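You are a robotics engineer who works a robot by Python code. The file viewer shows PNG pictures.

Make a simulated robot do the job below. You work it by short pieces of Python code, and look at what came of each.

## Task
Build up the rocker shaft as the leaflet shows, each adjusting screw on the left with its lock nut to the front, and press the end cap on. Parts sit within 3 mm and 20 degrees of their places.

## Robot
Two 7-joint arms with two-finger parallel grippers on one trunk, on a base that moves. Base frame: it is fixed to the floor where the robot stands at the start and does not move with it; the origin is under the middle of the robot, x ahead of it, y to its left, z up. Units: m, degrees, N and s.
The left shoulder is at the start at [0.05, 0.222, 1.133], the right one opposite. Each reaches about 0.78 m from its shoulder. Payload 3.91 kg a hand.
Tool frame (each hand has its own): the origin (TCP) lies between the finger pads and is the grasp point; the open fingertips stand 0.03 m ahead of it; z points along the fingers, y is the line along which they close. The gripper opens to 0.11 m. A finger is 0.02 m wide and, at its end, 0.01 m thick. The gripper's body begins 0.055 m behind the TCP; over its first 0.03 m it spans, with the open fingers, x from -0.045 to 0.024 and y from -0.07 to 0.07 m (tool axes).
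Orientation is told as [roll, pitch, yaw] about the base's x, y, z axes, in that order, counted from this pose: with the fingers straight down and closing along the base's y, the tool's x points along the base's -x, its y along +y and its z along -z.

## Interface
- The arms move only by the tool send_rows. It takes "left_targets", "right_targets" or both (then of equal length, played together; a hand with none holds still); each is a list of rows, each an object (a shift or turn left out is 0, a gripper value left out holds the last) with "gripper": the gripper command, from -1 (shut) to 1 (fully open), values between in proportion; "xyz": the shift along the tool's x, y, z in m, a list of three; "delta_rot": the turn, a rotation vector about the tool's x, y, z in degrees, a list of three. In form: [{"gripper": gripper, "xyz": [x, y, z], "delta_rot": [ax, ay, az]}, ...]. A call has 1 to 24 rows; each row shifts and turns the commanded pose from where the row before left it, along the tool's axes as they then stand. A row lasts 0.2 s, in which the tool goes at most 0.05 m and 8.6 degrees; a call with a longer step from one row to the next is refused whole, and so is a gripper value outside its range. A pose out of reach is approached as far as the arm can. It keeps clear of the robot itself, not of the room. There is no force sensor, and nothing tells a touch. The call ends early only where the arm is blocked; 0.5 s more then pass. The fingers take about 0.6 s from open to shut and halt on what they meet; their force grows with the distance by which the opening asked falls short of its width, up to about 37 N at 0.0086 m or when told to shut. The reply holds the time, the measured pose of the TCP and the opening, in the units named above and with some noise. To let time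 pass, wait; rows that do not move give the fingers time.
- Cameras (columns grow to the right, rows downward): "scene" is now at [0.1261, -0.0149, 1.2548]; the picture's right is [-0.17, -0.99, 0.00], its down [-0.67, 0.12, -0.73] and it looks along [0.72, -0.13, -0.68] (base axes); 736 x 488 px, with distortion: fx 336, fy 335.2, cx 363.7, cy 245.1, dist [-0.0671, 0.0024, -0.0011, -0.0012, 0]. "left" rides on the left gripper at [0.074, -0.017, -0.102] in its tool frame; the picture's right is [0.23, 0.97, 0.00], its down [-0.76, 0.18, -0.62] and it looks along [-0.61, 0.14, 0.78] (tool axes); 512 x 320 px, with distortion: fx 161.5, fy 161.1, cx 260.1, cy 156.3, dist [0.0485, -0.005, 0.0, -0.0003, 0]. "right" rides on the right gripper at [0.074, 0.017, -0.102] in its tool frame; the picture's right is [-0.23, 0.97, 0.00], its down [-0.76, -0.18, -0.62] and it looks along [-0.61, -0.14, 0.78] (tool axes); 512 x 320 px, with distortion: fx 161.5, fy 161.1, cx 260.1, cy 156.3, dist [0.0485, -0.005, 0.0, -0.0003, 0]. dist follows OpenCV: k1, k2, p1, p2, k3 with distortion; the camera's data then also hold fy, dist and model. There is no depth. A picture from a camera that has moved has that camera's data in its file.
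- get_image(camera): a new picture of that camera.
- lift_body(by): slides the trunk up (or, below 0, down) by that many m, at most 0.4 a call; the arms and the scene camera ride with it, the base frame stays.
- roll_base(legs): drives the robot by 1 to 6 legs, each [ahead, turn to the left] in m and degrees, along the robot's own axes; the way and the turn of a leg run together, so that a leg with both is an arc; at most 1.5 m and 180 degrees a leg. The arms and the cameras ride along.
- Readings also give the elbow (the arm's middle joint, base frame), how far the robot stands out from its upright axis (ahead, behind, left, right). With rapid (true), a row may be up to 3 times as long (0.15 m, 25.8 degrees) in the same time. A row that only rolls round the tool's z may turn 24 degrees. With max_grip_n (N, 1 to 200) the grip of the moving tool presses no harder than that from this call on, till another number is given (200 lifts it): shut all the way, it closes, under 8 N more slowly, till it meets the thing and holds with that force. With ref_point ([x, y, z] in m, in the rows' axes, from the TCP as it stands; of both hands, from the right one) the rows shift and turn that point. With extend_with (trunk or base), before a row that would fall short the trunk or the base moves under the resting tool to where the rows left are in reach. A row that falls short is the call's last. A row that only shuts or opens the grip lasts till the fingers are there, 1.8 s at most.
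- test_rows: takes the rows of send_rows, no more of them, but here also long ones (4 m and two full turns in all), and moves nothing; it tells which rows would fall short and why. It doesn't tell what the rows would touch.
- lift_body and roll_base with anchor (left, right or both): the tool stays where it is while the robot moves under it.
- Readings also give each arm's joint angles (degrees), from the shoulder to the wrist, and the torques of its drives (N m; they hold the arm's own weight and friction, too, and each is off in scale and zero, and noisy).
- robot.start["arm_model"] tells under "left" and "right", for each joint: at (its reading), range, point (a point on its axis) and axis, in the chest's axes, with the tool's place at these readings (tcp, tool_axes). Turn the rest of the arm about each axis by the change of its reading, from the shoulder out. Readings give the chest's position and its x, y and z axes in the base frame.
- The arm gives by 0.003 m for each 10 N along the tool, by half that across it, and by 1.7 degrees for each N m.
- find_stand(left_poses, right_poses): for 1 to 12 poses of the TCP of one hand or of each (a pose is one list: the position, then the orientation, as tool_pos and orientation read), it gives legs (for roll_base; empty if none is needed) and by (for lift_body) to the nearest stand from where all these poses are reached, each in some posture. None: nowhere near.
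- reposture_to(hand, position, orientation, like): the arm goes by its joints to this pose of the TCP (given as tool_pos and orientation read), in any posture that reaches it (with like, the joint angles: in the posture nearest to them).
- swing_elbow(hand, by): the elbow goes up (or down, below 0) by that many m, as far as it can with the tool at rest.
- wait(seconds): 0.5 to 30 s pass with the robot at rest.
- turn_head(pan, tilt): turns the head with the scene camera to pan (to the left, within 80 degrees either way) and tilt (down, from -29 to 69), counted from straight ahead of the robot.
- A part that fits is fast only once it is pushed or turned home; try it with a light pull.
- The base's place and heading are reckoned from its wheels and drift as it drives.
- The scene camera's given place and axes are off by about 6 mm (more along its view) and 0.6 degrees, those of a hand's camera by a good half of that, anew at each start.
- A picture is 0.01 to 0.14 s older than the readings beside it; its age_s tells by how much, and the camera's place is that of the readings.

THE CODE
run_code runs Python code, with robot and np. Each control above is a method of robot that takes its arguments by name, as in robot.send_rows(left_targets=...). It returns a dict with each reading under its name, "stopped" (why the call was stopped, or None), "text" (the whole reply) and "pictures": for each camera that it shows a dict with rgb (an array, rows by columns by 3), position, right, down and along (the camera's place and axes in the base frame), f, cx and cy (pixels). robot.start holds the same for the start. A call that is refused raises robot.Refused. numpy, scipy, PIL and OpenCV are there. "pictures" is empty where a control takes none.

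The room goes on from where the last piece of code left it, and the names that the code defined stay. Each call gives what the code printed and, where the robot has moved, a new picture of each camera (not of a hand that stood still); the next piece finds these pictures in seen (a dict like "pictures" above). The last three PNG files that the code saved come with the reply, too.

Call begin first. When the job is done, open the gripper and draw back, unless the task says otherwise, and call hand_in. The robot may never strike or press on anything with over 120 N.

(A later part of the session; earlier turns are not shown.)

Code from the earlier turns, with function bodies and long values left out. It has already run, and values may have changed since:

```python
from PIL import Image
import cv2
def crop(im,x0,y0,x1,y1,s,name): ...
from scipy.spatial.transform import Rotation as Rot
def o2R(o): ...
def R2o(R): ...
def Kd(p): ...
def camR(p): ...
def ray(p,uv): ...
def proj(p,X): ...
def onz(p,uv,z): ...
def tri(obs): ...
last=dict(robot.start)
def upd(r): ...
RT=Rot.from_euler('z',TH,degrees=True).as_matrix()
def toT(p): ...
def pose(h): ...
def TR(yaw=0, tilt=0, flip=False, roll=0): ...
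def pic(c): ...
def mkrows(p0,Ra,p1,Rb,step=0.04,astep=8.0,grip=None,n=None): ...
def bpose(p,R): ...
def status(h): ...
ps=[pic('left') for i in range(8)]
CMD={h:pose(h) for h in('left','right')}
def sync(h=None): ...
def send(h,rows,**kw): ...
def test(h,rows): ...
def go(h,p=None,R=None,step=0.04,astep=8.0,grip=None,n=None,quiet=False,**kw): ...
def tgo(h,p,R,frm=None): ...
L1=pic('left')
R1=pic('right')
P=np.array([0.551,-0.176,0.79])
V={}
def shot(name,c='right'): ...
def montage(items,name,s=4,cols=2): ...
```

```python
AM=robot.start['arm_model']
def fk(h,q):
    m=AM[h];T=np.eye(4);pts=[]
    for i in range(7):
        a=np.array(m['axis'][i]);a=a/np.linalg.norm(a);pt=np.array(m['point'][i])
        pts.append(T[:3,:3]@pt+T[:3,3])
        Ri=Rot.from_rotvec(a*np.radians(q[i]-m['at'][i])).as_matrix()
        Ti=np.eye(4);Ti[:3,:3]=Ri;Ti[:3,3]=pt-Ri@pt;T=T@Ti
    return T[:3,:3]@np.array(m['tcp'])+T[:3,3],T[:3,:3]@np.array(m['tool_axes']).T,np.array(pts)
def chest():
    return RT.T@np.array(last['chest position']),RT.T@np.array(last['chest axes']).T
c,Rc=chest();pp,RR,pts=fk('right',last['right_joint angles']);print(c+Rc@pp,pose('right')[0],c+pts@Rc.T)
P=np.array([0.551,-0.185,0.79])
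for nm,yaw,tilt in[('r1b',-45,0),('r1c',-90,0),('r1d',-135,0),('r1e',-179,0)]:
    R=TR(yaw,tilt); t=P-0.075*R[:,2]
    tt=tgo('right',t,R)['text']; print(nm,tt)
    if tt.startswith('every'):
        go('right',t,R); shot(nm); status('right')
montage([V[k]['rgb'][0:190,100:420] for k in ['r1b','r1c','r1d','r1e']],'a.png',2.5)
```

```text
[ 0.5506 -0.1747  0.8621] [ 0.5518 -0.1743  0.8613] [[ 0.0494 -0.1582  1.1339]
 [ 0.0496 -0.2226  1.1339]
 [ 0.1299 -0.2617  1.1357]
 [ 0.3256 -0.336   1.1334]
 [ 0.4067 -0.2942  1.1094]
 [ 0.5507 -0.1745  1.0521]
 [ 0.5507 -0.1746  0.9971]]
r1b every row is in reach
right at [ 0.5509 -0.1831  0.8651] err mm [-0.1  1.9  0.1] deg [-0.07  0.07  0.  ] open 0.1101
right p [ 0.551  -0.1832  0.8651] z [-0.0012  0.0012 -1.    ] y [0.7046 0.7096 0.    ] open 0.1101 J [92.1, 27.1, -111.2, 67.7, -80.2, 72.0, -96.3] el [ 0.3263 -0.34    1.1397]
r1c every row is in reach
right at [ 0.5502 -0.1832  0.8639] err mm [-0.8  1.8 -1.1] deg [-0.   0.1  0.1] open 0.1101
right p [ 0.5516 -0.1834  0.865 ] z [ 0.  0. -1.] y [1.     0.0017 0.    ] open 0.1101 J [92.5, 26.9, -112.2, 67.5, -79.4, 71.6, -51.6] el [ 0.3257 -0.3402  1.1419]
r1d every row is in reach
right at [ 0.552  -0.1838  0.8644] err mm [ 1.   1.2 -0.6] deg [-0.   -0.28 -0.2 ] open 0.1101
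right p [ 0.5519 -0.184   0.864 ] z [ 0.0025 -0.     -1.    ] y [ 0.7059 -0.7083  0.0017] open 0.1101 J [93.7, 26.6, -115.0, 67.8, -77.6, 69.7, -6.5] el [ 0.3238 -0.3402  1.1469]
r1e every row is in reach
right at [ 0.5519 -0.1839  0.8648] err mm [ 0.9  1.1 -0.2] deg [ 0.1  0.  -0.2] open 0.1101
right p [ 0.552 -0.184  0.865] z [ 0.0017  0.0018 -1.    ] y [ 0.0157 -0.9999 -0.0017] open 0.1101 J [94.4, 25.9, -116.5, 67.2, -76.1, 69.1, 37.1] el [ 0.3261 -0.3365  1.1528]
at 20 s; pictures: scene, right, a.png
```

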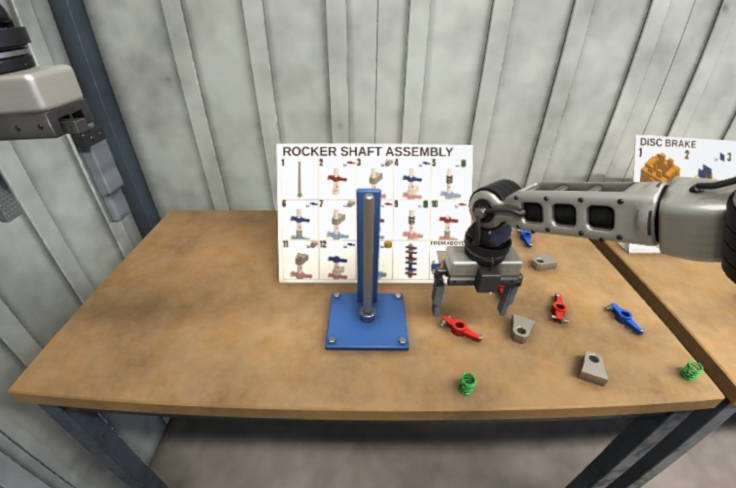

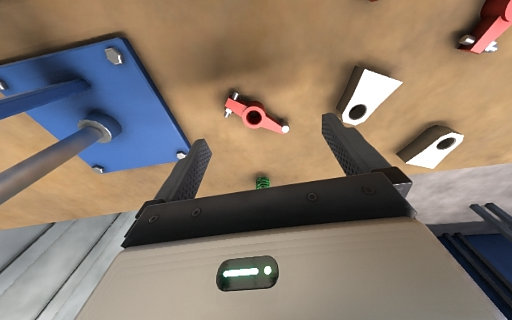

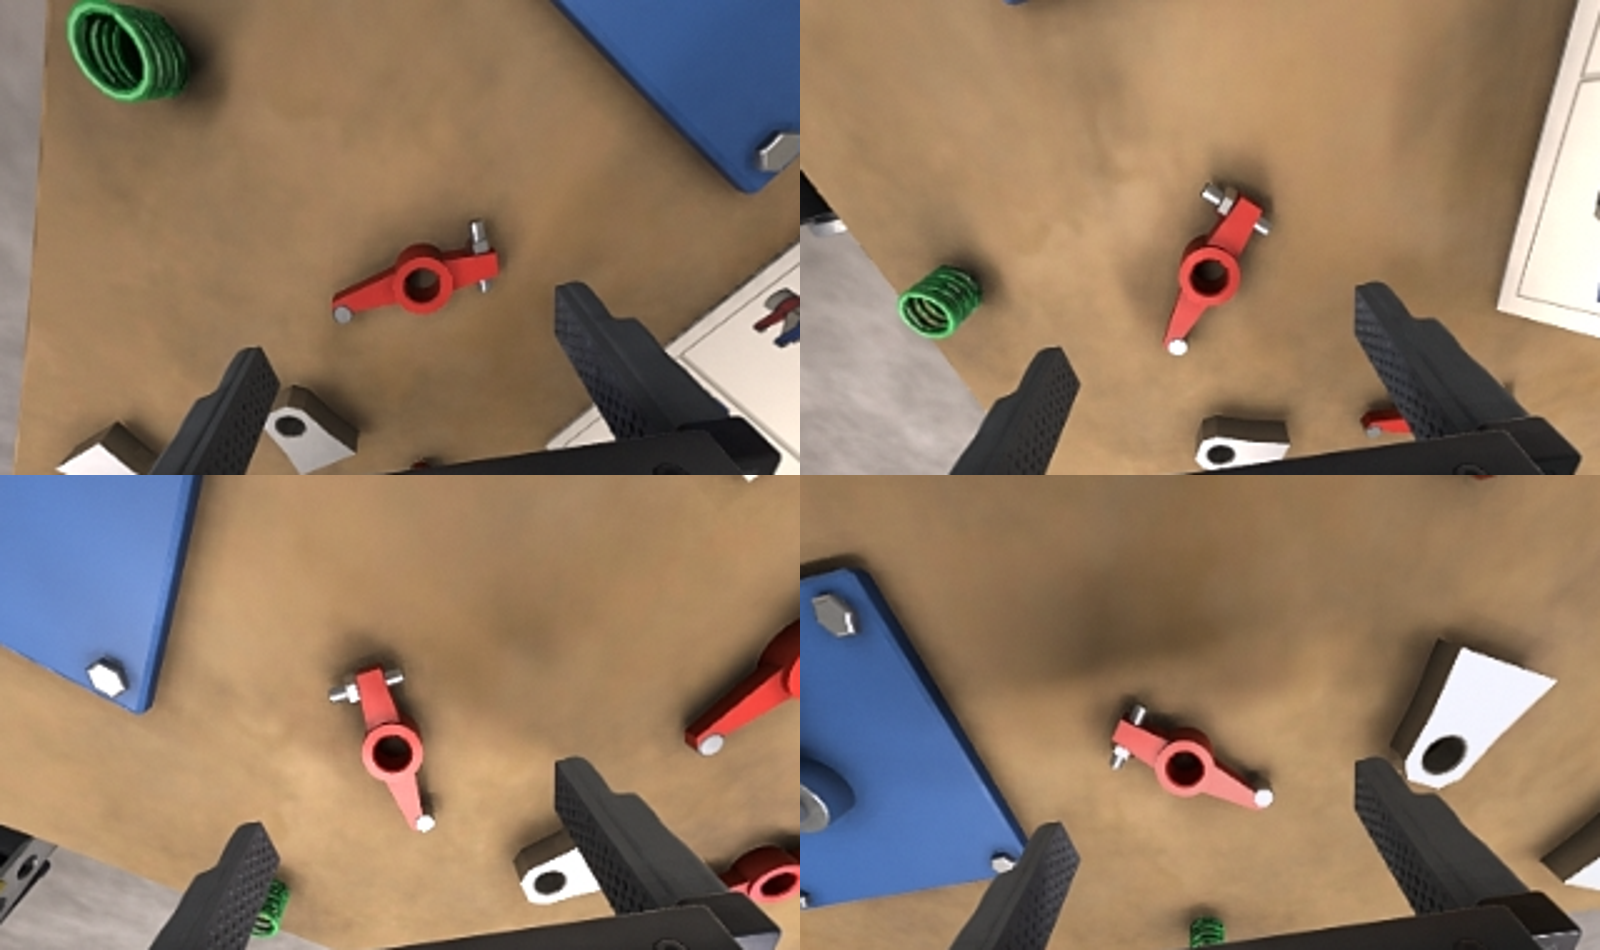

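```python
from scipy.optimize import least_squares
from scipy.ndimage import map_coordinates, gaussian_filter
ms=[];
for k,v in V.items():
    p,R=v['tool']; ms.append((R.T@(v['position']-p),R.T@camR(v))); print(k,ms[-1][0],Rot.from_matrix(ms[-1][1]).as_rotvec(degrees=True))
MT={'right':[np.mean([m[0] for m in ms],0),Rot.from_matrix([m[1] for m in ms]).mean().as_matrix()]}
CAL={'right':np.zeros(6)}
def camof(v,cal=None,h='right',dp=None):
    cal=CAL[h] if cal is None else cal
    p,R=v['tool']
    if dp is not None: p=p+dp[:3]; R=Rot.from_rotvec(dp[3:]).as_matrix()@R
    q=dict(v); q['position']=p+R@(MT[h][0]+cal[:3]); M=R@MT[h][1]@Rot.from_rotvec(cal[3:]).as_matrix()
    q['right'],q['down'],q['along']=M.T
    return q
def circ(c,r,n=48,a0=0,a1=360):
    t=np.radians(np.linspace(a0,a1,n,endpoint=False)); return np.c_[c[0]+r*np.cos(t),c[1]+r*np.sin(t),np.full(n,c[2])]
def overlay(v,curves,box,s=6,pts=None):
    x0,y0,x1,y1=[int(b) for b in box]
    H,W=v['rgb'].shape[:2]
    pad=np.zeros((H+400,W+400,3),np.uint8);pad[200:200+H,200:200+W]=v['rgb']
    im=cv2.resize(pad[y0+200:y1+200,x0+200:x1+200],None,fx=s,fy=s,interpolation=cv2.INTER_CUBIC)
    for C in curves:
        uv=(proj(v,np.atleast_2d(C))-[x0,y0]+0.5)*s-0.5
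        for u in uv:
            if abs(u).max()<1e4: cv2.circle(im,(int(round(u[0])),int(round(u[1]))),1,(0,255,255),-1)
    if pts is not None:
        for u in (np.array(pts)-[x0,y0]+0.5)*s-0.5: cv2.circle(im,(int(round(u[0])),int(round(u[1]))),1,(255,255,0),-1)
    return im
# rough manual points (px in the 2.5x montage -> picture)
def m2(x,y,k): return ((x-800*(k%2)+0.5)/2.5-0.5+100,(y-475*(k//2)+0.5)/2.5-0.5)
obs={'hub':{'r1a':((357+.5)/5-.5+190,(315+.5)/5-.5+60),'r1b':m2(423,286,0),'r1c':m2(1209,276,1),'r1d':m2(393,752,2),'r1e':m2(1184,768,3)},
'roll':{'r1a':((184+.5)/5-.5+190,(244+.5)/5-.5+60),'r1b':m2(343,314,0),'r1c':m2(1178,347,1),'r1d':m2(425,823,2),'r1e':m2(1264,798,3)},
'ped':{'r1a':(163.5,130),'r1b':m2(290,426,0),'r1c':m2(1220,455,1),'r1d':m2(549,884,2),'r1e':m2(1444,754,3)},
'boltFR':{'r1a':(373,62.5),'r1d':m2(106,677,2),'r1e':m2(1003,863,3)}}
for k,o in obs.items(): print(k,tri([(camof(V[n]),np.array(u)) for n,u in o.items()]))
```

```text
r1a [ 0.0754  0.0165 -0.1005] [-27.3577 -34.4111  98.7659]
r1b [ 0.0735  0.0159 -0.1014] [-27.5043 -34.6039  98.6764]
r1c [ 0.0732  0.016  -0.1026] [-27.4371 -34.4992  98.7075]
r1d [ 0.0711  0.0171 -0.1013] [-27.4248 -34.4945  98.7014]
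r1e [ 0.0725  0.0179 -0.1013] [-27.4526 -34.6122  98.7476]
hub (array([ 0.5561, -0.1759,  0.8062]), [array([-1.1,  0.5]), array([-0.7,  0.4]), array([-0.3, -0.2]), array([-1.2,  0.5]), array([-1.2, -1.3])])
roll (array([ 0.534 , -0.2069,  0.8044]), [array([-1.3,  0.6]), array([-0.8,  0.9]), array([-0.6, -0.3]), array([-0.8,  0.2]), array([-1.4, -1.3])])
ped (array([ 0.5401, -0.2787,  0.8096]), [array([-1.6,  0.3]), array([-0.3,  0.9]), array([-0.1, -0.4]), array([-0.5, -0.4]), array([-1.5, -0.5])])
boltFR (array([ 0.524 , -0.0741,  0.805 ]), [array([-2.8,  0.2]), array([-1.2,  1. ]), array([-1.5, -0.5])])
at 20 s; pictures: none, as the robot has not moved
```

```python
MT['right'][0]=np.array([0.074,0.017,-0.102])
def avgpose(h,n=5):
    ps=[];Rs=[]
    for i in range(n):
        upd(robot.wait(seconds=0.5)); p,R=pose(h); ps.append(p);Rs.append(R)
    return np.mean(ps,0),Rot.from_matrix(Rs).mean().as_matrix(),np.std(ps,0)
def shot(name,c='right',n=5):
    pa,Ra,sd=avgpose(c,n)
    p=pic(c)
    ims=[p['rgb'].astype(float)]+[pic(c)['rgb'].astype(float) for i in range(2)]
    p['rgb']=np.clip(np.mean(ims,0)+0.5,0,255).astype(np.uint8)
    p['tool']=(pa,Ra); p['cmd']=CMD[c]; p['open']=last[c+'_opening']
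    print(name,'off mm',np.round((pa-CMD[c][0])*1000,1),'deg',np.round(Rot.from_matrix(Ra@CMD[c][1].T).as_rotvec(degrees=True),2),'sd',np.round(sd*1000,1))
    V[name]=p; return camof(p,h=c)
P=np.array([0.556,-0.176,0.80])
def tryg(h,p,R,**kw):
    tt=tgo(h,p,R)['text']
    if not tt.startswith('every'): print('NO',tt); return False
    r=go(h,p,R,**kw); return not r['stopped']
for nm,yaw,tilt,d in[('r1f',10,30,0.07),('r1g',55,30,0.07),('r1h',55,60,0.09),('r1i',55,45,0.2),('r1j',90,20,0.16)]:
    R=TR(yaw,tilt,True); t=P-d*R[:,2]+[0,0,0.015]
    if tryg('right',t,R,quiet=True): shot(nm); status('right')
montage([V[k]['rgb'] for k in ['r1f','r1g','r1h','r1i','r1j'] if k in V],'a.png',1.5)
```

```text
r1f off mm [ 0.4  2.  -0.3] deg [ 0.16  0.19 -0.01] sd [0. 0. 0.]
right p [ 0.522  -0.1801  0.8753] z [ 0.489   0.0889 -0.8678] y [ 0.1736 -0.9848 -0.003 ] open 0.1101 J [101.7, 42.0, -123.5, 104.6, -118.6, 47.1, 67.9] el [ 0.2803 -0.4051  1.1699]
r1g off mm [0.5 1.5 0.2] deg [ 0.25 -0.17  0.2 ] sd [0.  0.1 0. ]
right p [ 0.5364 -0.2032  0.8758] z [ 0.2879  0.4143 -0.8634] y [ 0.8211 -0.5707  0.    ] open 0.1101 J [94.8, 49.1, -114.6, 89.1, -73.6, 40.7, -24.0] el [ 0.2595 -0.4362  1.143 ]
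r1h off mm [ 0.9  3.  -0.2] deg [0.   0.18 0.04] sd [0.  0.1 0.1]
right p [ 0.5121 -0.2369  0.8598] z [ 0.4944  0.71   -0.5015] y [ 0.8197 -0.5727 -0.0026] open 0.1101 J [61.1, 65.5, -86.0, 92.1, -38.3, 25.0, -76.5] el [ 0.1771 -0.4826  1.0643]
r1i off mm [ 0.2  1.6 -2.2] deg [ 0.   -0.17  0.14] sd [0.  0.1 0. ]
right p [ 0.475  -0.2902  0.9542] z [ 0.4061  0.5804 -0.7059] y [ 0.8207 -0.5713  0.0025] open 0.1101 J [86.7, 77.9, -94.3, 103.7, -63.8, 45.2, -42.5] el [ 0.1303 -0.5085  1.1253]
r1j off mm [ 0.7  1.5 -1.5] deg [0.2  0.19 0.17] sd [0. 0. 0.]
right p [ 0.5567 -0.2292  0.9639] z [-0.0041  0.3453 -0.9385] y [ 1.      0.003  -0.0033] open 0.1101 J [95.0, 40.7, -97.5, 66.2, -66.2, 79.5, -66.9] el [ 0.2907 -0.4005  1.1514]
at 39 s; pictures: scene, right, a.png
```

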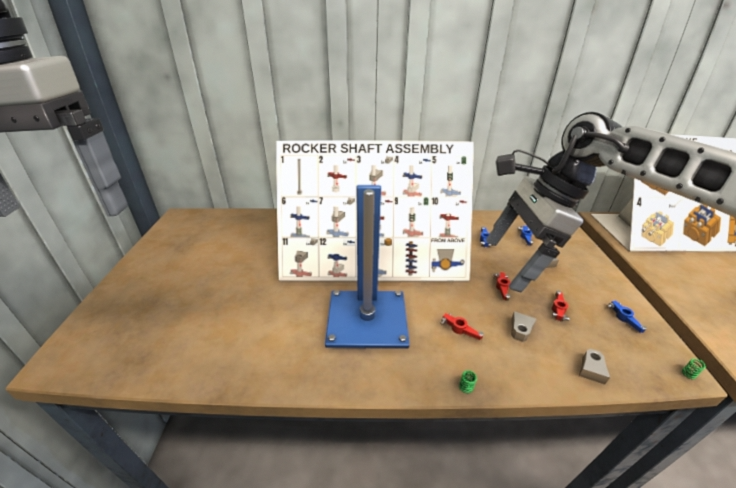

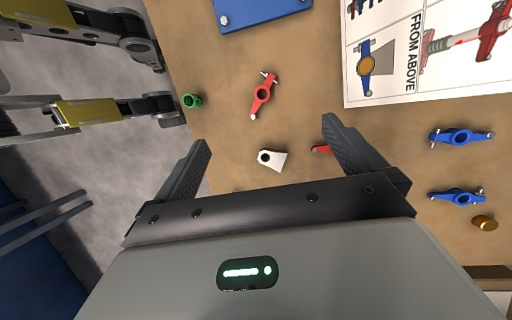

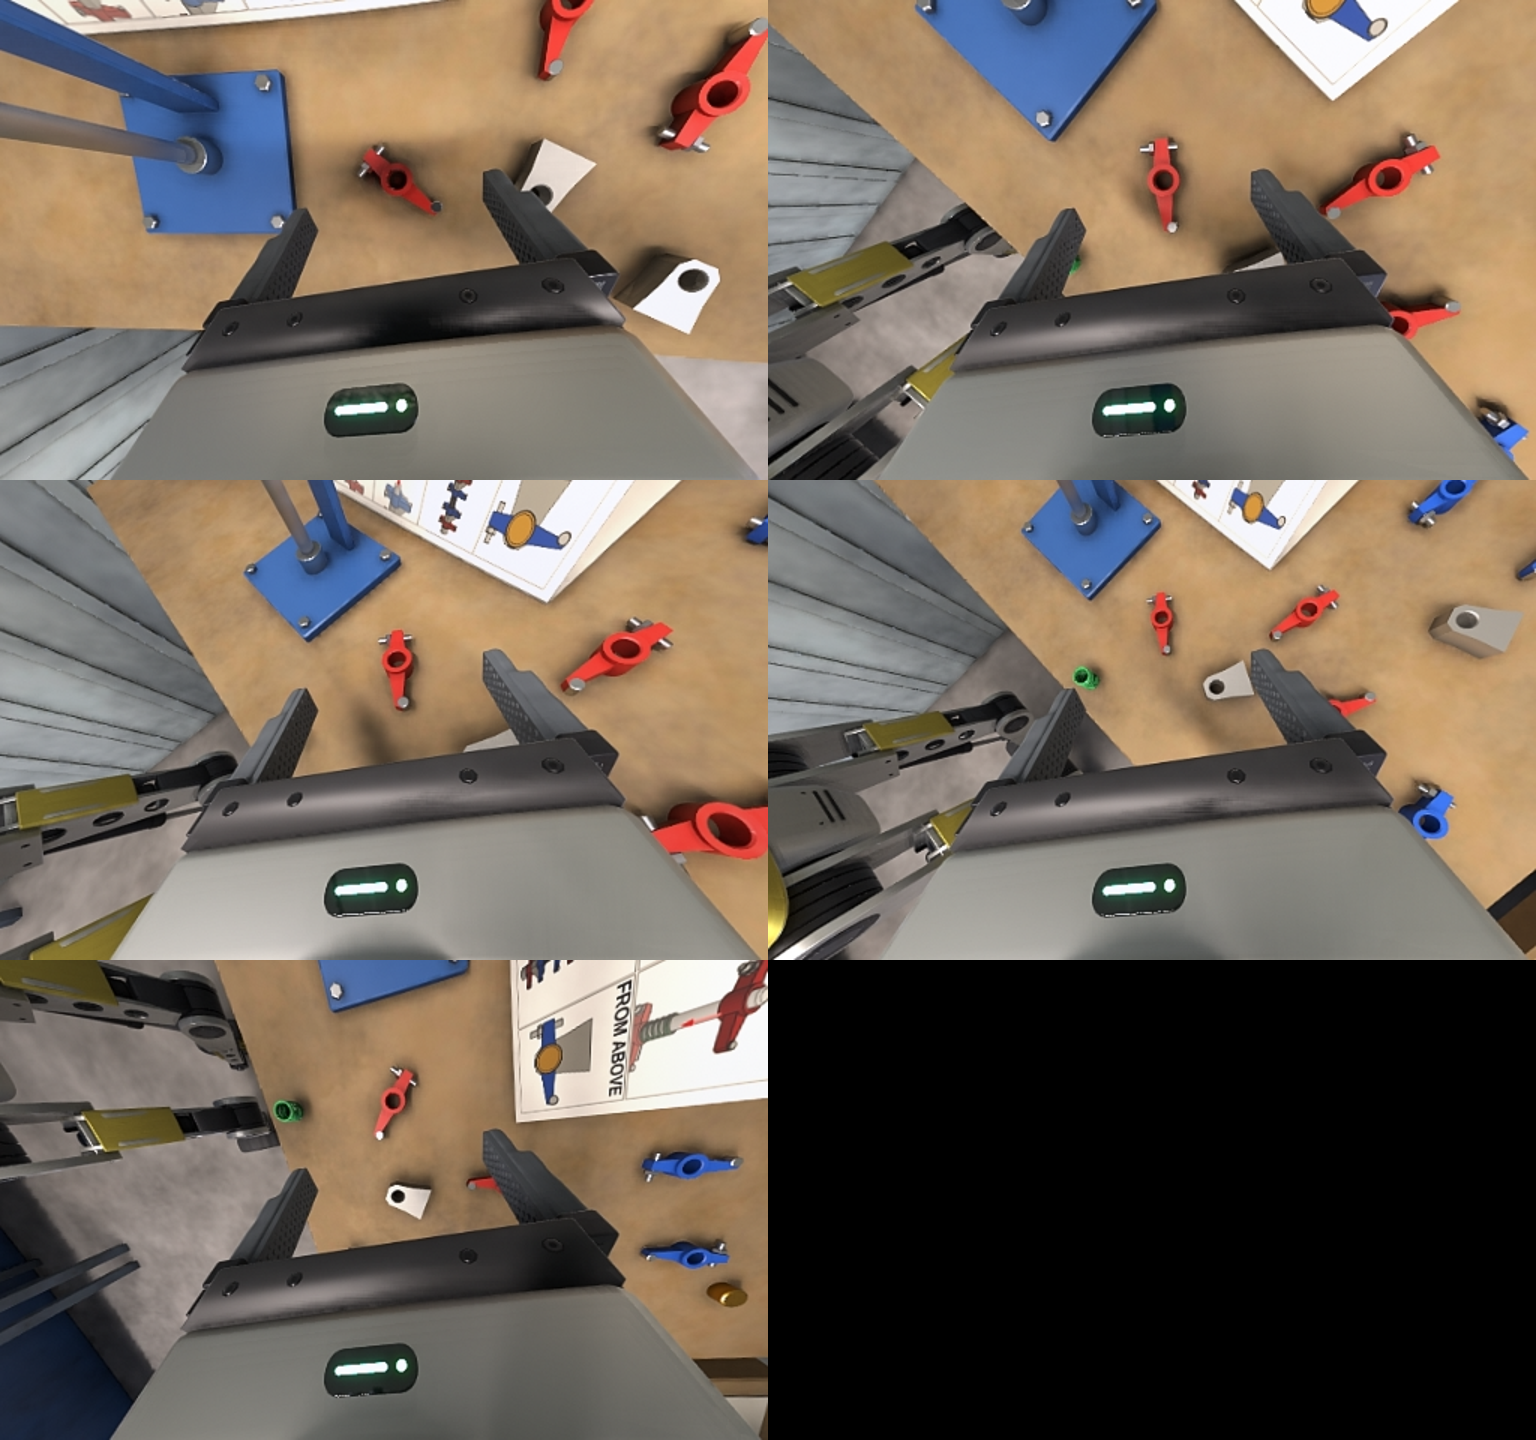

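```python
def m15(x,y,k): return ((x-768*(k%2)+0.5)/1.5-0.5,(y-480*(k//2)+0.5)/1.5-0.5)
obs['hub'].update({'r1f':m15(397,180,0),'r1g':m15(1163,180,1),'r1h':m15(397,659,2),'r1i':m15(1162,617,3),'r1j':m15(394,1101,4)})
obs['roll'].update({'r1f':m15(436,207,0),'r1g':m15(1172,228,1),'r1h':m15(403,703,2),'r1i':m15(1166,649,3),'r1j':m15(379,1136,4)})
obs['ped'].update({'r1i':m15(1216,687,3),'r1j':m15(398,1196,4)})
obs['boltFR'].update({'r1f':m15(278,221,0),'r1g':m15(1044,118,1),'r1h':m15(305,622,2),'r1i':m15(1089,583,3),'r1j':m15(335,990,4)})
obs['red2']={'r1g':m15(1390,177,1),'r1h':m15(625,648,2),'r1i':m15(1310,609,3)}
obs['boltBR']={'r1f':m15(263,82,0),'r1h':m15(388,556,2),'r1i':m15(1152,520,3),'r1e':m2(835,614,3)}
obs['boltFL']={'r1f':m15(152,221,0),'r1h':m15(250,570,2),'r1i':m15(1028,526,3)}
def viewsrc(v,src):
    q=dict(v)
    if src=='pic':
        Rt=camR(v)@MT['right'][1].T; q['tool']=(v['position']-Rt@MT['right'][0],Rt)
    if src=='cmd': q['tool']=v['cmd']
    return q
def bundle(src):
    W={k:viewsrc(v,src) for k,v in V.items()}
    names=list(obs); X0=np.array([tri([(camof(W[n],np.zeros(6)),np.array(u)) for n,u in obs[k].items()])[0] for k in names])
    def f(x):
        cams={n:camof(W[n],x[:6]) for n in W}
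        return np.concatenate([proj(cams[n],x[6+3*i:9+3*i])-u for i,k in enumerate(names) for n,u in obs[k].items()]+[x[:3]/0.004*0.3,x[3:6]/0.006*0.3])
    s=least_squares(f,np.r_[np.zeros(6),X0.ravel()],x_scale=0.001)
    print(src,'rms',np.sqrt(np.mean(s.fun**2)),'cal mm',s.x[:3]*1000,'deg',np.degrees(s.x[3:6]))
    return s,names
for src in('tool','pic','cmd'):
    s,names=bundle(src)
    for i,k in enumerate(names): print('  ',k,s.x[6+3*i:9+3*i])
```

```text
tool rms 0.5373824103407592 cal mm [ 4.5596  0.1247 -1.5288] deg [ 0.1914 -0.1327 -0.1165]
   hub [ 0.5558 -0.1751  0.796 ]
   roll [ 0.5317 -0.2086  0.7937]
   ped [ 0.5385 -0.286   0.799 ]
   boltFR [ 0.5218 -0.0651  0.7944]
   red2 [ 0.6705 -0.2956  0.7977]
   boltBR [ 0.6365 -0.0674  0.7947]
   boltFL [0.5211 0.0567 0.7971]
pic rms 0.5489333497163843 cal mm [ 5.798   0.5542 -2.4673] deg [ 0.0314 -0.3444  0.0519]
   hub [ 0.5544 -0.1762  0.795 ]
   roll [ 0.53   -0.21    0.7927]
   ped [ 0.5364 -0.2876  0.7985]
   boltFR [ 0.5202 -0.0653  0.7933]
   red2 [ 0.6703 -0.298   0.7954]
   boltBR [ 0.6368 -0.0673  0.7929]
   boltFL [0.5209 0.0627 0.7922]
cmd rms 0.5452011512212357 cal mm [ 5.6285  1.1306 -1.188 ] deg [-0.1177 -0.4896  0.3991]
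   hub [ 0.5552 -0.1767  0.7956]
   roll [ 0.5306 -0.2101  0.7932]
   ped [ 0.5363 -0.2877  0.7986]
   boltFR [ 0.5222 -0.0662  0.7943]
   red2 [ 0.6685 -0.299   0.7976]
   boltBR [ 0.6369 -0.0702  0.7952]
   boltFL [0.5227 0.0585 0.7958]
at 39 s; pictures: none, as the robot has not moved
```

```python
def fuse(v,h='right'):
    Rt=camR(v)@MT[h][1].T; pt=v['position']-Rt@MT[h][0]
    p,R=v['tool']
    return (p+pt)/2,Rot.from_matrix([R,Rt]).mean().as_matrix()
for k,v in V.items():
    v['tool0']=v['tool']; v['tool']=fuse(v)
def edges(v,C,C2,w=2.0,pol=0,chan=None,minG=4):
    # C: 3D points, C2: the points moved a little outward; gives edge points and normals
    u=proj(v,C); t=np.gradient(u,axis=0) if C2 is None else None
    if C2 is None: n=np.c_[t[:,1],-t[:,0]]
    else:
        t=proj(v,C2[0])-u; n=np.c_[t[:,1],-t[:,0]]; sg=np.sign(np.sum(n*(proj(v,C2[1])-u),1)); n*=sg[:,None]
    n/=np.linalg.norm(n,axis=1)[:,None]
    s=np.arange(-w-0.5,w+0.501,0.125)
    xy=u[:,None,:]+s[None,:,None]*n[:,None,:]
    if 'spl' not in v:
        from scipy.ndimage import spline_filter
        v['spl']=[spline_filter(v['rgb'][...,c].astype(float),3) for c in range(3)]
    prof=np.stack([map_coordinates(v['spl'][c],[xy[...,1],xy[...,0]],order=3,prefilter=False,mode='nearest') for c in range(3)],-1)
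    g=prof[:,8:]-prof[:,:-8]; ss=s[4:-4]
    G=np.linalg.norm(g,axis=2) if pol==0 else pol*(g@(np.ones(3)/1.732 if chan is None else np.array(chan)))
    i=G.argmax(1); ok=(i>0)&(i<len(ss)-1)&(G.max(1)>minG)
    H,W=v['rgb'].shape[:2]; ok&=(u[:,0]>2)&(u[:,0]<W-3)&(u[:,1]>2)&(u[:,1]<H-3)
    return u+ss[i][:,None]*n,n,ok,G.max(1)
def cedges(v,c,r,w=1.5,pol=0,n=40,a0=0,a1=360,**k):
    C=circ(c,r,n,a0,a1)
    return edges(v,C,(circ(c,r,n,a0+1,a1+1),circ(c,r*1.05,n,a0,a1)),w,pol,**k)
s,names=bundle('tool'); CAL['right']=s.x[:6].copy(); X={k:s.x[6+3*i:9+3*i].copy() for i,k in enumerate(names)}
cir={'hubi':('hub',0.0082,1),'hubo':('hub',0.0135,-1),'roll':('roll',0.0045,0),'ped':('ped',0.0085,1),'red2':('red2',0.0082,1)}
vn=list(V); DP={n:np.zeros(6) for n in vn}; RAD={k:c[1] for k,c in cir.items()}
for it in range(4):
    E=[]
    for k,(pt,_,pol) in cir.items():
        for n in obs[pt]:
            v=V[n]; cam=camof(v,dp=DP[n]); e,nn,ok,G=cedges(cam,X[pt],RAD[k],2.0 if it==0 else 1.2,pol); v['spl']=cam['spl']
            E.append((k,pt,n,e,nn,ok))
    ck=list(cir)
    def unpack(x):
        cal=x[:6];Xs={k:x[6+3*i:9+3*i] for i,k in enumerate(names)};o=6+3*len(names)
        rad={k:x[o+i] for i,k in enumerate(ck)};o+=len(ck)
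        return cal,Xs,rad,{n:x[o+6*i:o+6*i+6] for i,n in enumerate(vn)}
    def f(x):
        cal,Xs,rad,dp=unpack(x); cams={n:camof(V[n],cal,dp=dp[n]) for n in vn}
        res=[(np.sum((proj(cams[n],circ(Xs[pt],rad[k],40))-e)*nn,1)[ok])/0.6 for k,pt,n,e,nn,ok in E]
        res+=[(proj(cams[n],Xs[k])-u)/0.5 for k in names if k.startswith('bolt') for n,u in obs[k].items()]
        res+=[np.r_[dp[n][:3]/0.0005,dp[n][3:]/0.002] for n in vn]+[cal[:3]/0.004,cal[3:]/0.006]
        return np.concatenate(res)
    x0=np.r_[CAL['right'],np.concatenate([X[k] for k in names]),[RAD[k] for k in ck],np.concatenate([DP[n] for n in vn])]
    s=least_squares(f,x0,x_scale=0.001,loss='soft_l1',max_nfev=15)
    CAL['right'],X,RAD,DP=unpack(s.x)
print(CAL['right'][:3]*1000,np.degrees(CAL['right'][3:]));print(X,RAD)
cov=np.linalg.inv(s.jac.T@s.jac);print(np.sqrt(np.diag(cov))[:9]*1000)
for n in vn: print(n,DP[n][:3]*1000,np.degrees(DP[n][3:]))
ims=[]
for n in vn[:9]:
    cam=camof(V[n],dp=DP[n]);u=proj(cam,X['hub'])
    ims.append(overlay(cam,[circ(X[c[0]],RAD[k],30) for k,c in cir.items()],(u[0]-40,u[1]-40,u[0]+40,u[1]+40),6))
montage(ims,'a.png',1,3)
```

```text
tool rms 0.493335191628306 cal mm [ 5.1171  0.3119 -1.8673] deg [ 0.1124 -0.2345 -0.0366]
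[ 5.0437 -0.1987 -2.0446] [ 0.0986 -0.0381 -0.1094]
{'hub': array([ 0.5547, -0.1757,  0.7971]), 'roll': array([ 0.5311, -0.2092,  0.7941]), 'ped': array([ 0.5378, -0.2867,  0.7991]), 'boltFR': array([ 0.5208, -0.066 ,  0.7946]), 'red2': array([ 0.6696, -0.2967,  0.797 ]), 'boltBR': array([ 0.6363, -0.0669,  0.7933]), 'boltFL': array([0.5206, 0.061 , 0.793 ])} {'hubi': np.float64(0.008581695632442338), 'hubo': np.float64(0.01324433093897207), 'roll': np.float64(0.004395186715728218), 'ped': np.float64(0.008603036669556563), 'red2': np.float64(0.008205047987592333)}
[0.7702 0.54   1.3242 2.7766 2.9466 3.9626 0.2988 0.2602 0.625 ]
r1a [0.3897 0.2749 0.0172] [-0.0476 -0.0624  0.0047]
r1b [-0.1395 -0.0251  0.6868] [ 0.0049 -0.0163 -0.032 ]
r1c [-0.127   0.0239 -0.5422] [ 0.0227 -0.0018 -0.005 ]
r1d [-0.6494  0.0455  0.1801] [-0.0301  0.027   0.0235]
r1e [ 0.3363 -0.198  -0.3908] [-0.0041 -0.0352 -0.0438]
r1f [0.1254 0.0068 0.8997] [0.0145 0.0158 0.0504]
r1g [-0.0315  0.006  -0.0879] [ 0.0198  0.0194 -0.0051]
r1h [-0.3662  0.0038 -0.0396] [ 0.0179 -0.0089  0.0005]
r1i [ 0.2973 -0.2987  0.2154] [-0.0272 -0.1305  0.0156]
r1j [ 0.0169  0.1446 -0.8013] [ 0.0167 -0.0136 -0.035 ]
at 39 s; pictures: a.png
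```

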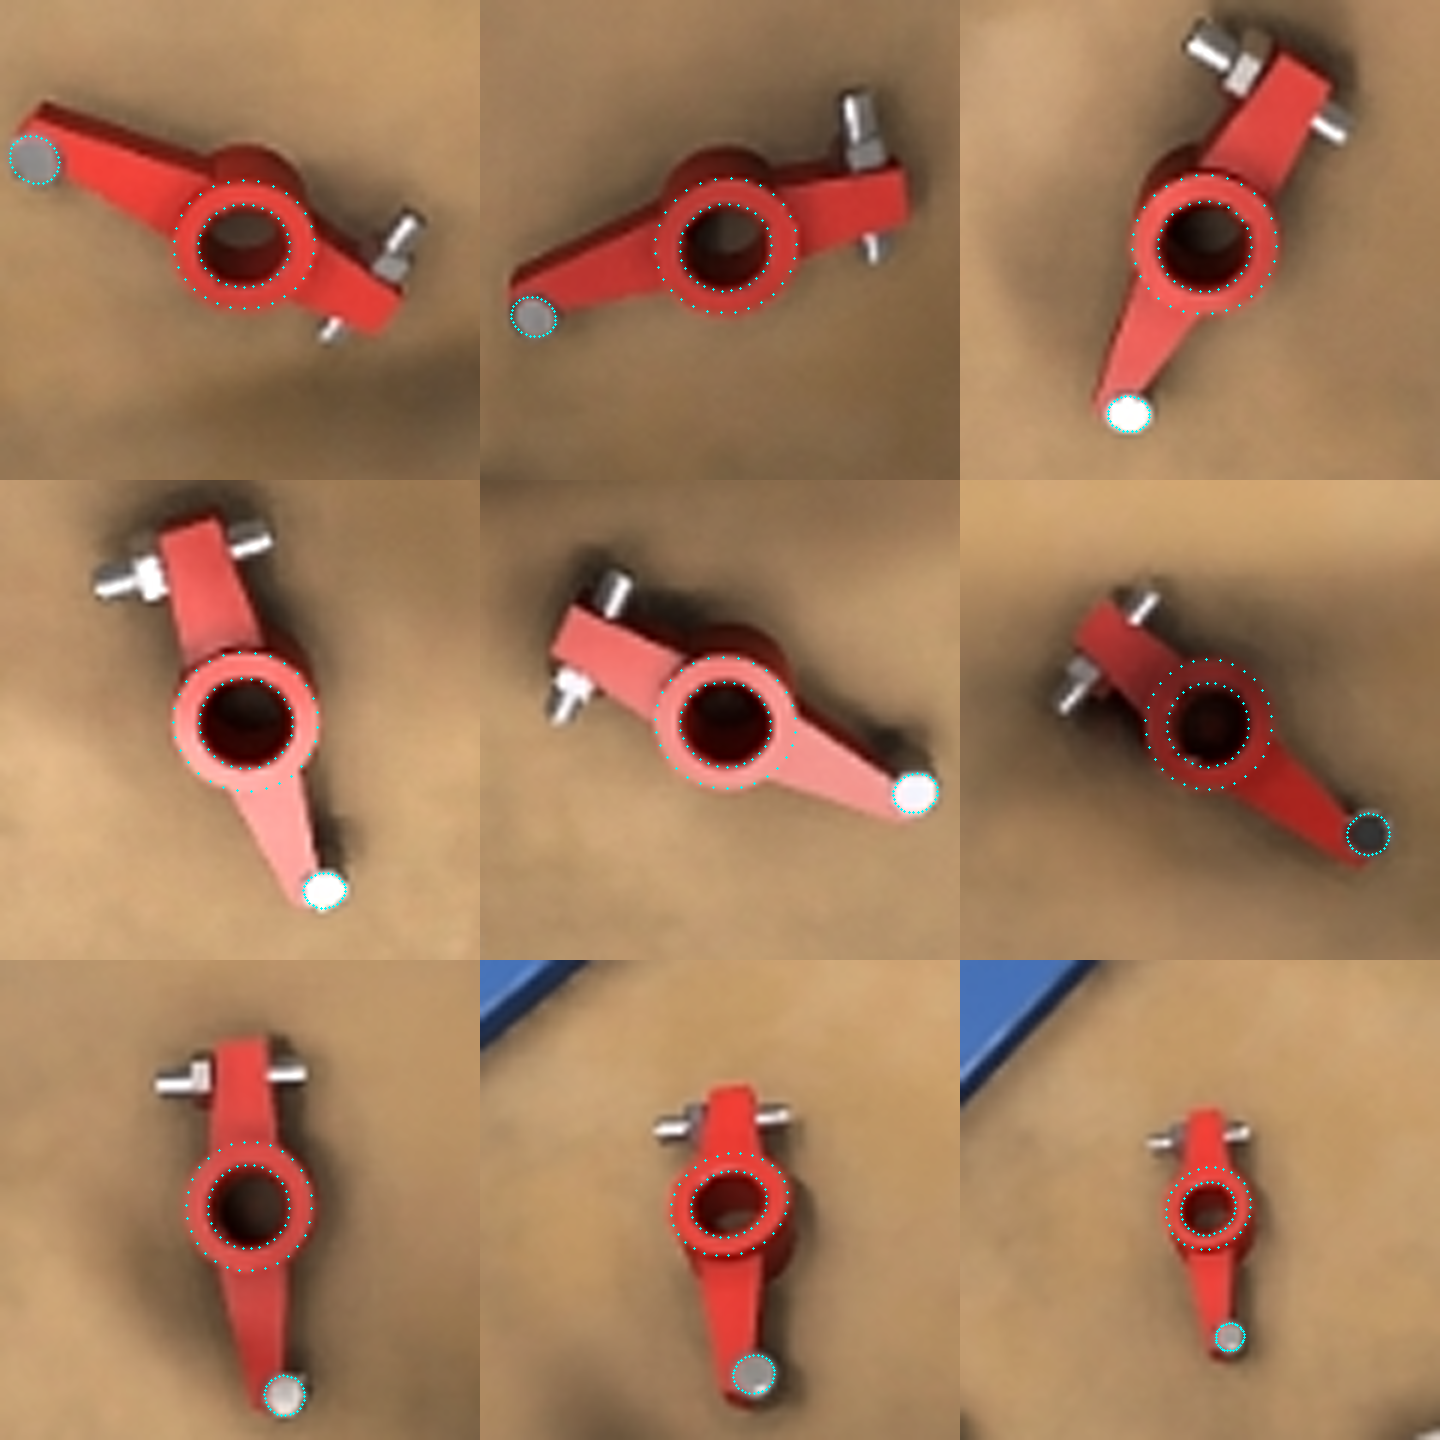

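```python
def shot(name,c='right',n=1):
    upd(robot.wait(seconds=0.5)); pa,Ra=pose(c)
    p=pic(c)
    ims=[p['rgb'].astype(float)]+[pic(c)['rgb'].astype(float) for i in range(2)]
    p['rgb']=np.clip(np.mean(ims,0)+0.5,0,255).astype(np.uint8)
    p['tool']=(pa,Ra); p['tool0']=(pa,Ra); p['cmd']=CMD[c]; p['open']=last[c+'_opening']
    if c in MT: p['tool']=fuse(p,c)
    pa,Ra=p['tool']
    print(name,'off mm',np.round((pa-CMD[c][0])*1000,1),'deg',np.round(Rot.from_matrix(Ra@CMD[c][1].T).as_rotvec(degrees=True),2))
    V[name]=p; return camof(p,h=c) if c in MT else p
P=np.array([0.579,-0.003,1.045])
go('right',[0.56,-0.2,1.10],TR(90,45,True),quiet=True)
for nm,yaw,tilt,d in[('s1',90,60,0.06),('s2',90,30,0.07),('s3',45,55,0.06),('s4',0,60,0.06)]:
    R=TR(yaw,tilt,True); t=P-d*R[:,2]+[0,0,0.025]
    if tryg('right',t,R,quiet=True): shot(nm); status('right')
montage([V[k]['rgb'][0:190,120:400] for k in ['s1','s2','s3','s4'] if k in V],'a.png',2.8)
```

```text
s1 off mm [-2.4  0.3 -0.1] deg [-0.08  0.24  0.32]
right p [ 0.5771 -0.0547  1.0996] z [-0.0072  0.8651 -0.5015] y [ 1.      0.0058 -0.0044] open 0.1101 J [91.5, 27.9, -79.4, 57.9, -42.0, 70.8, -64.9] el [ 0.3226 -0.3463  1.1444]
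s2 off mm [-0.7  1.7 -1.4] deg [ 0.11 -0.17  0.39]
right p [ 0.5785 -0.0348  1.1288] z [-0.0009  0.5015 -0.8651] y [1.    0.007 0.003] open 0.1101 J [107.3, 11.8, -91.0, 42.8, -55.1, 87.2, -55.6] el [ 0.3326 -0.2629  1.2199]
s3 off mm [-0.4 -0.1 -0.8] deg [0.05 0.04 0.04]
right p [ 0.5443 -0.0375  1.1034] z [ 0.578   0.5805 -0.5736] y [ 0.7081 -0.7061 -0.001 ] open 0.1101 J [119.1, 36.6, -112.5, 102.4, -92.8, 29.7, 30.3] el [ 0.2725 -0.3843  1.2507]
s4 off mm [-0.7 -0.1 -1.1] deg [-0.01  0.08  0.17]
right p [ 0.5272 -0.0026  1.0993] z [ 0.8651  0.0028 -0.5015] y [ 0.0037 -1.      0.0009] open 0.1101 J [121.9, 13.3, -111.9, 105.5, -125.5, 73.1, 103.0] el [ 0.3047 -0.27    1.2799]
at 49 s; pictures: scene, right, a.png
```

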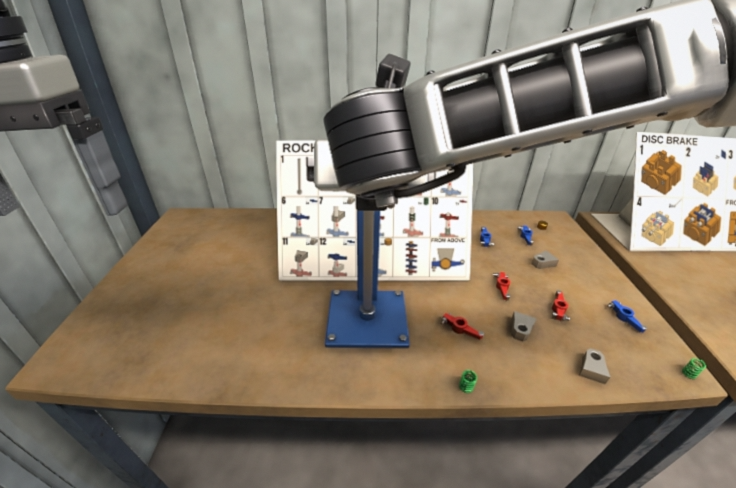

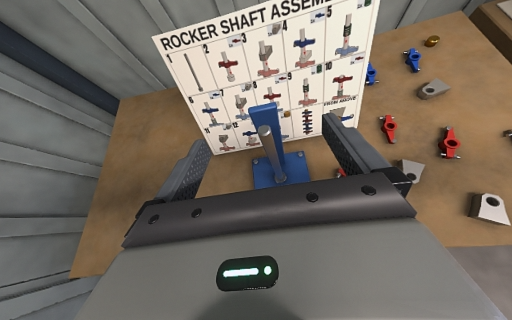

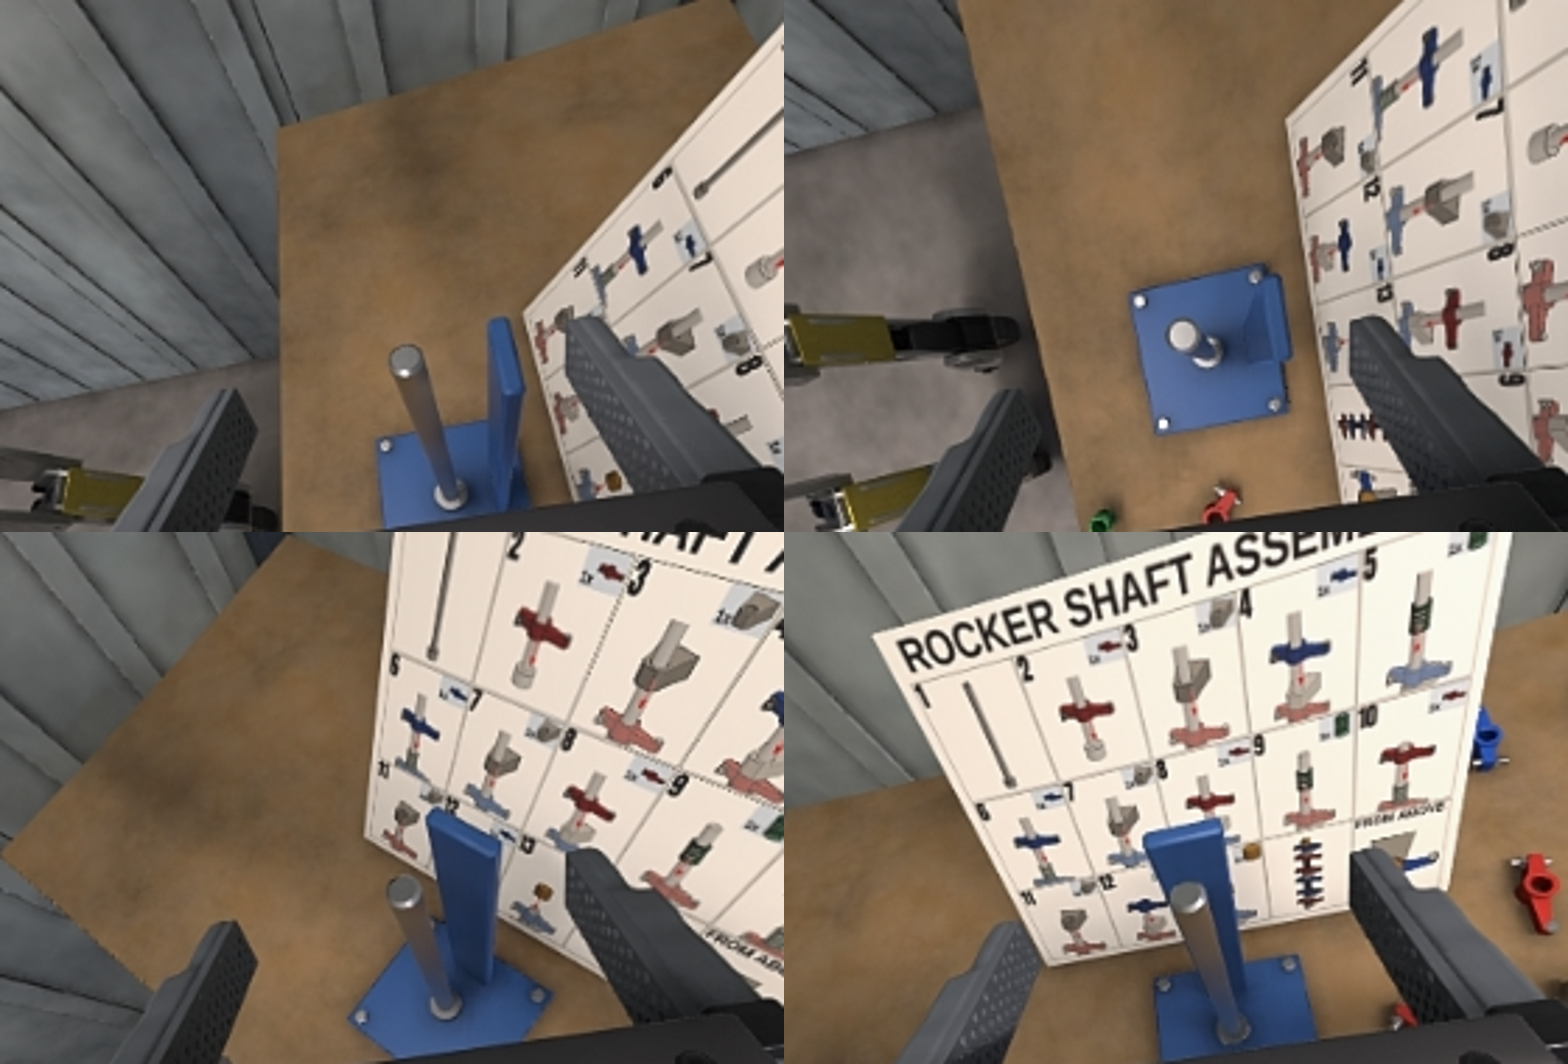

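```python
def m28(x,y,k): return np.array(((x-784*(k%2)+0.5)/2.8-0.5+120,(y-532*(k//2)+0.5)/2.8-0.5))
C={k:camof(V[k]) for k in V}
top,res=tri([(C['s1'],m28(405,359,0)),(C['s2'],m28(1182,334,1)),(C['s3'],m28(404,889,2)),(C['s4'],m28(1188,896,3))]);print('top',top,res)
print('collar',tri([(C['s1'],m28(451,492,0)),(C['s3'],m28(445,1006,2)),(C['s4'],m28(1233,1028,3)),(C['r1f'],m15(191,152,0)),(C['r1h'],m15(310,552,2))]))
print('plate FL',tri([(C['s1'],m28(488,321,0)),(C['s3'],m28(428,820,2)),(C['s4'],m28(1144,841,3))]))
print('plate FR',tri([(C['s1'],m28(502,395,0)),(C['s3'],m28(487,850,2)),(C['s4'],m28(1223,831,3))]))
for k,o in {'bFL':[('s1',385,445,0),('s2',1140,300,1),('s3',361,1017,2)],'bBR':[('s2',1274,405,1),('s3',538,995,2),('s4',1289,964,3)],'bBL':[('s2',1255,275,1),('s4',1164,985,3)]}.items():
    print(k,tri([(C[n],m28(x,y,j)) for n,x,y,j in o]))
ims=[]
for n in['s1','s2','s3','s4']:
    u=proj(C[n],top); ims.append(overlay(C[n],[circ(top,0.0075,16)],(u[0]-25,u[1]-35,u[0]+50,u[1]+25),10))
montage(ims,'a.png',1,2)
ims=[]
for n in['r1a','r1b','r1h','r1e']:
    cam=camof(V[n],dp=DP[n]);u=proj(cam,X['hub'])
    ims.append(overlay(cam,[circ(X['hub']-[0,0,0.018],0.0133,30),circ(X['hub']-[0,0,0.018],0.0085,30)],(u[0]-30,u[1]-30,u[0]+30,u[1]+30),10))
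montage(ims,'b.png',1,2)
```

```text
top [ 0.5771 -0.0024  1.0541] [array([0.6, 0.2]), array([0.2, 0.5]), array([-1.2,  0.7]), array([-0.3, -0.7])]
collar (array([ 0.5783, -0.0015,  0.805 ]), [array([1.1, 0.7]), array([ 0.2, -0.9]), array([ 0. , -0.1]), array([-0.7,  2. ]), array([-1.1,  0.8])])
plate FL (array([0.6152, 0.0141, 1.0451]), [array([ 0.6, -0.1]), array([-1.1, -0.6]), array([1.2, 0.3])])
plate FR (array([ 0.6143, -0.0212,  1.0442]), [array([ 0.3, -1. ]), array([0.4, 2.2]), array([-0.8, -1. ])])
bFL (array([0.5193, 0.0602, 0.8009]), [array([ 0.6, -0. ]), array([-0.3,  0.4]), array([-0.5, -0.1])])
bBR (array([ 0.6329, -0.0646,  0.8025]), [array([ 0.3, -0.2]), array([-0.5,  0.3]), array([ 0.3, -0.2])])
bBL (array([0.6338, 0.0605, 0.8003]), [array([0. , 0.1]), array([-0.1,  0. ])])
at 49 s; pictures: a.png, b.png
```

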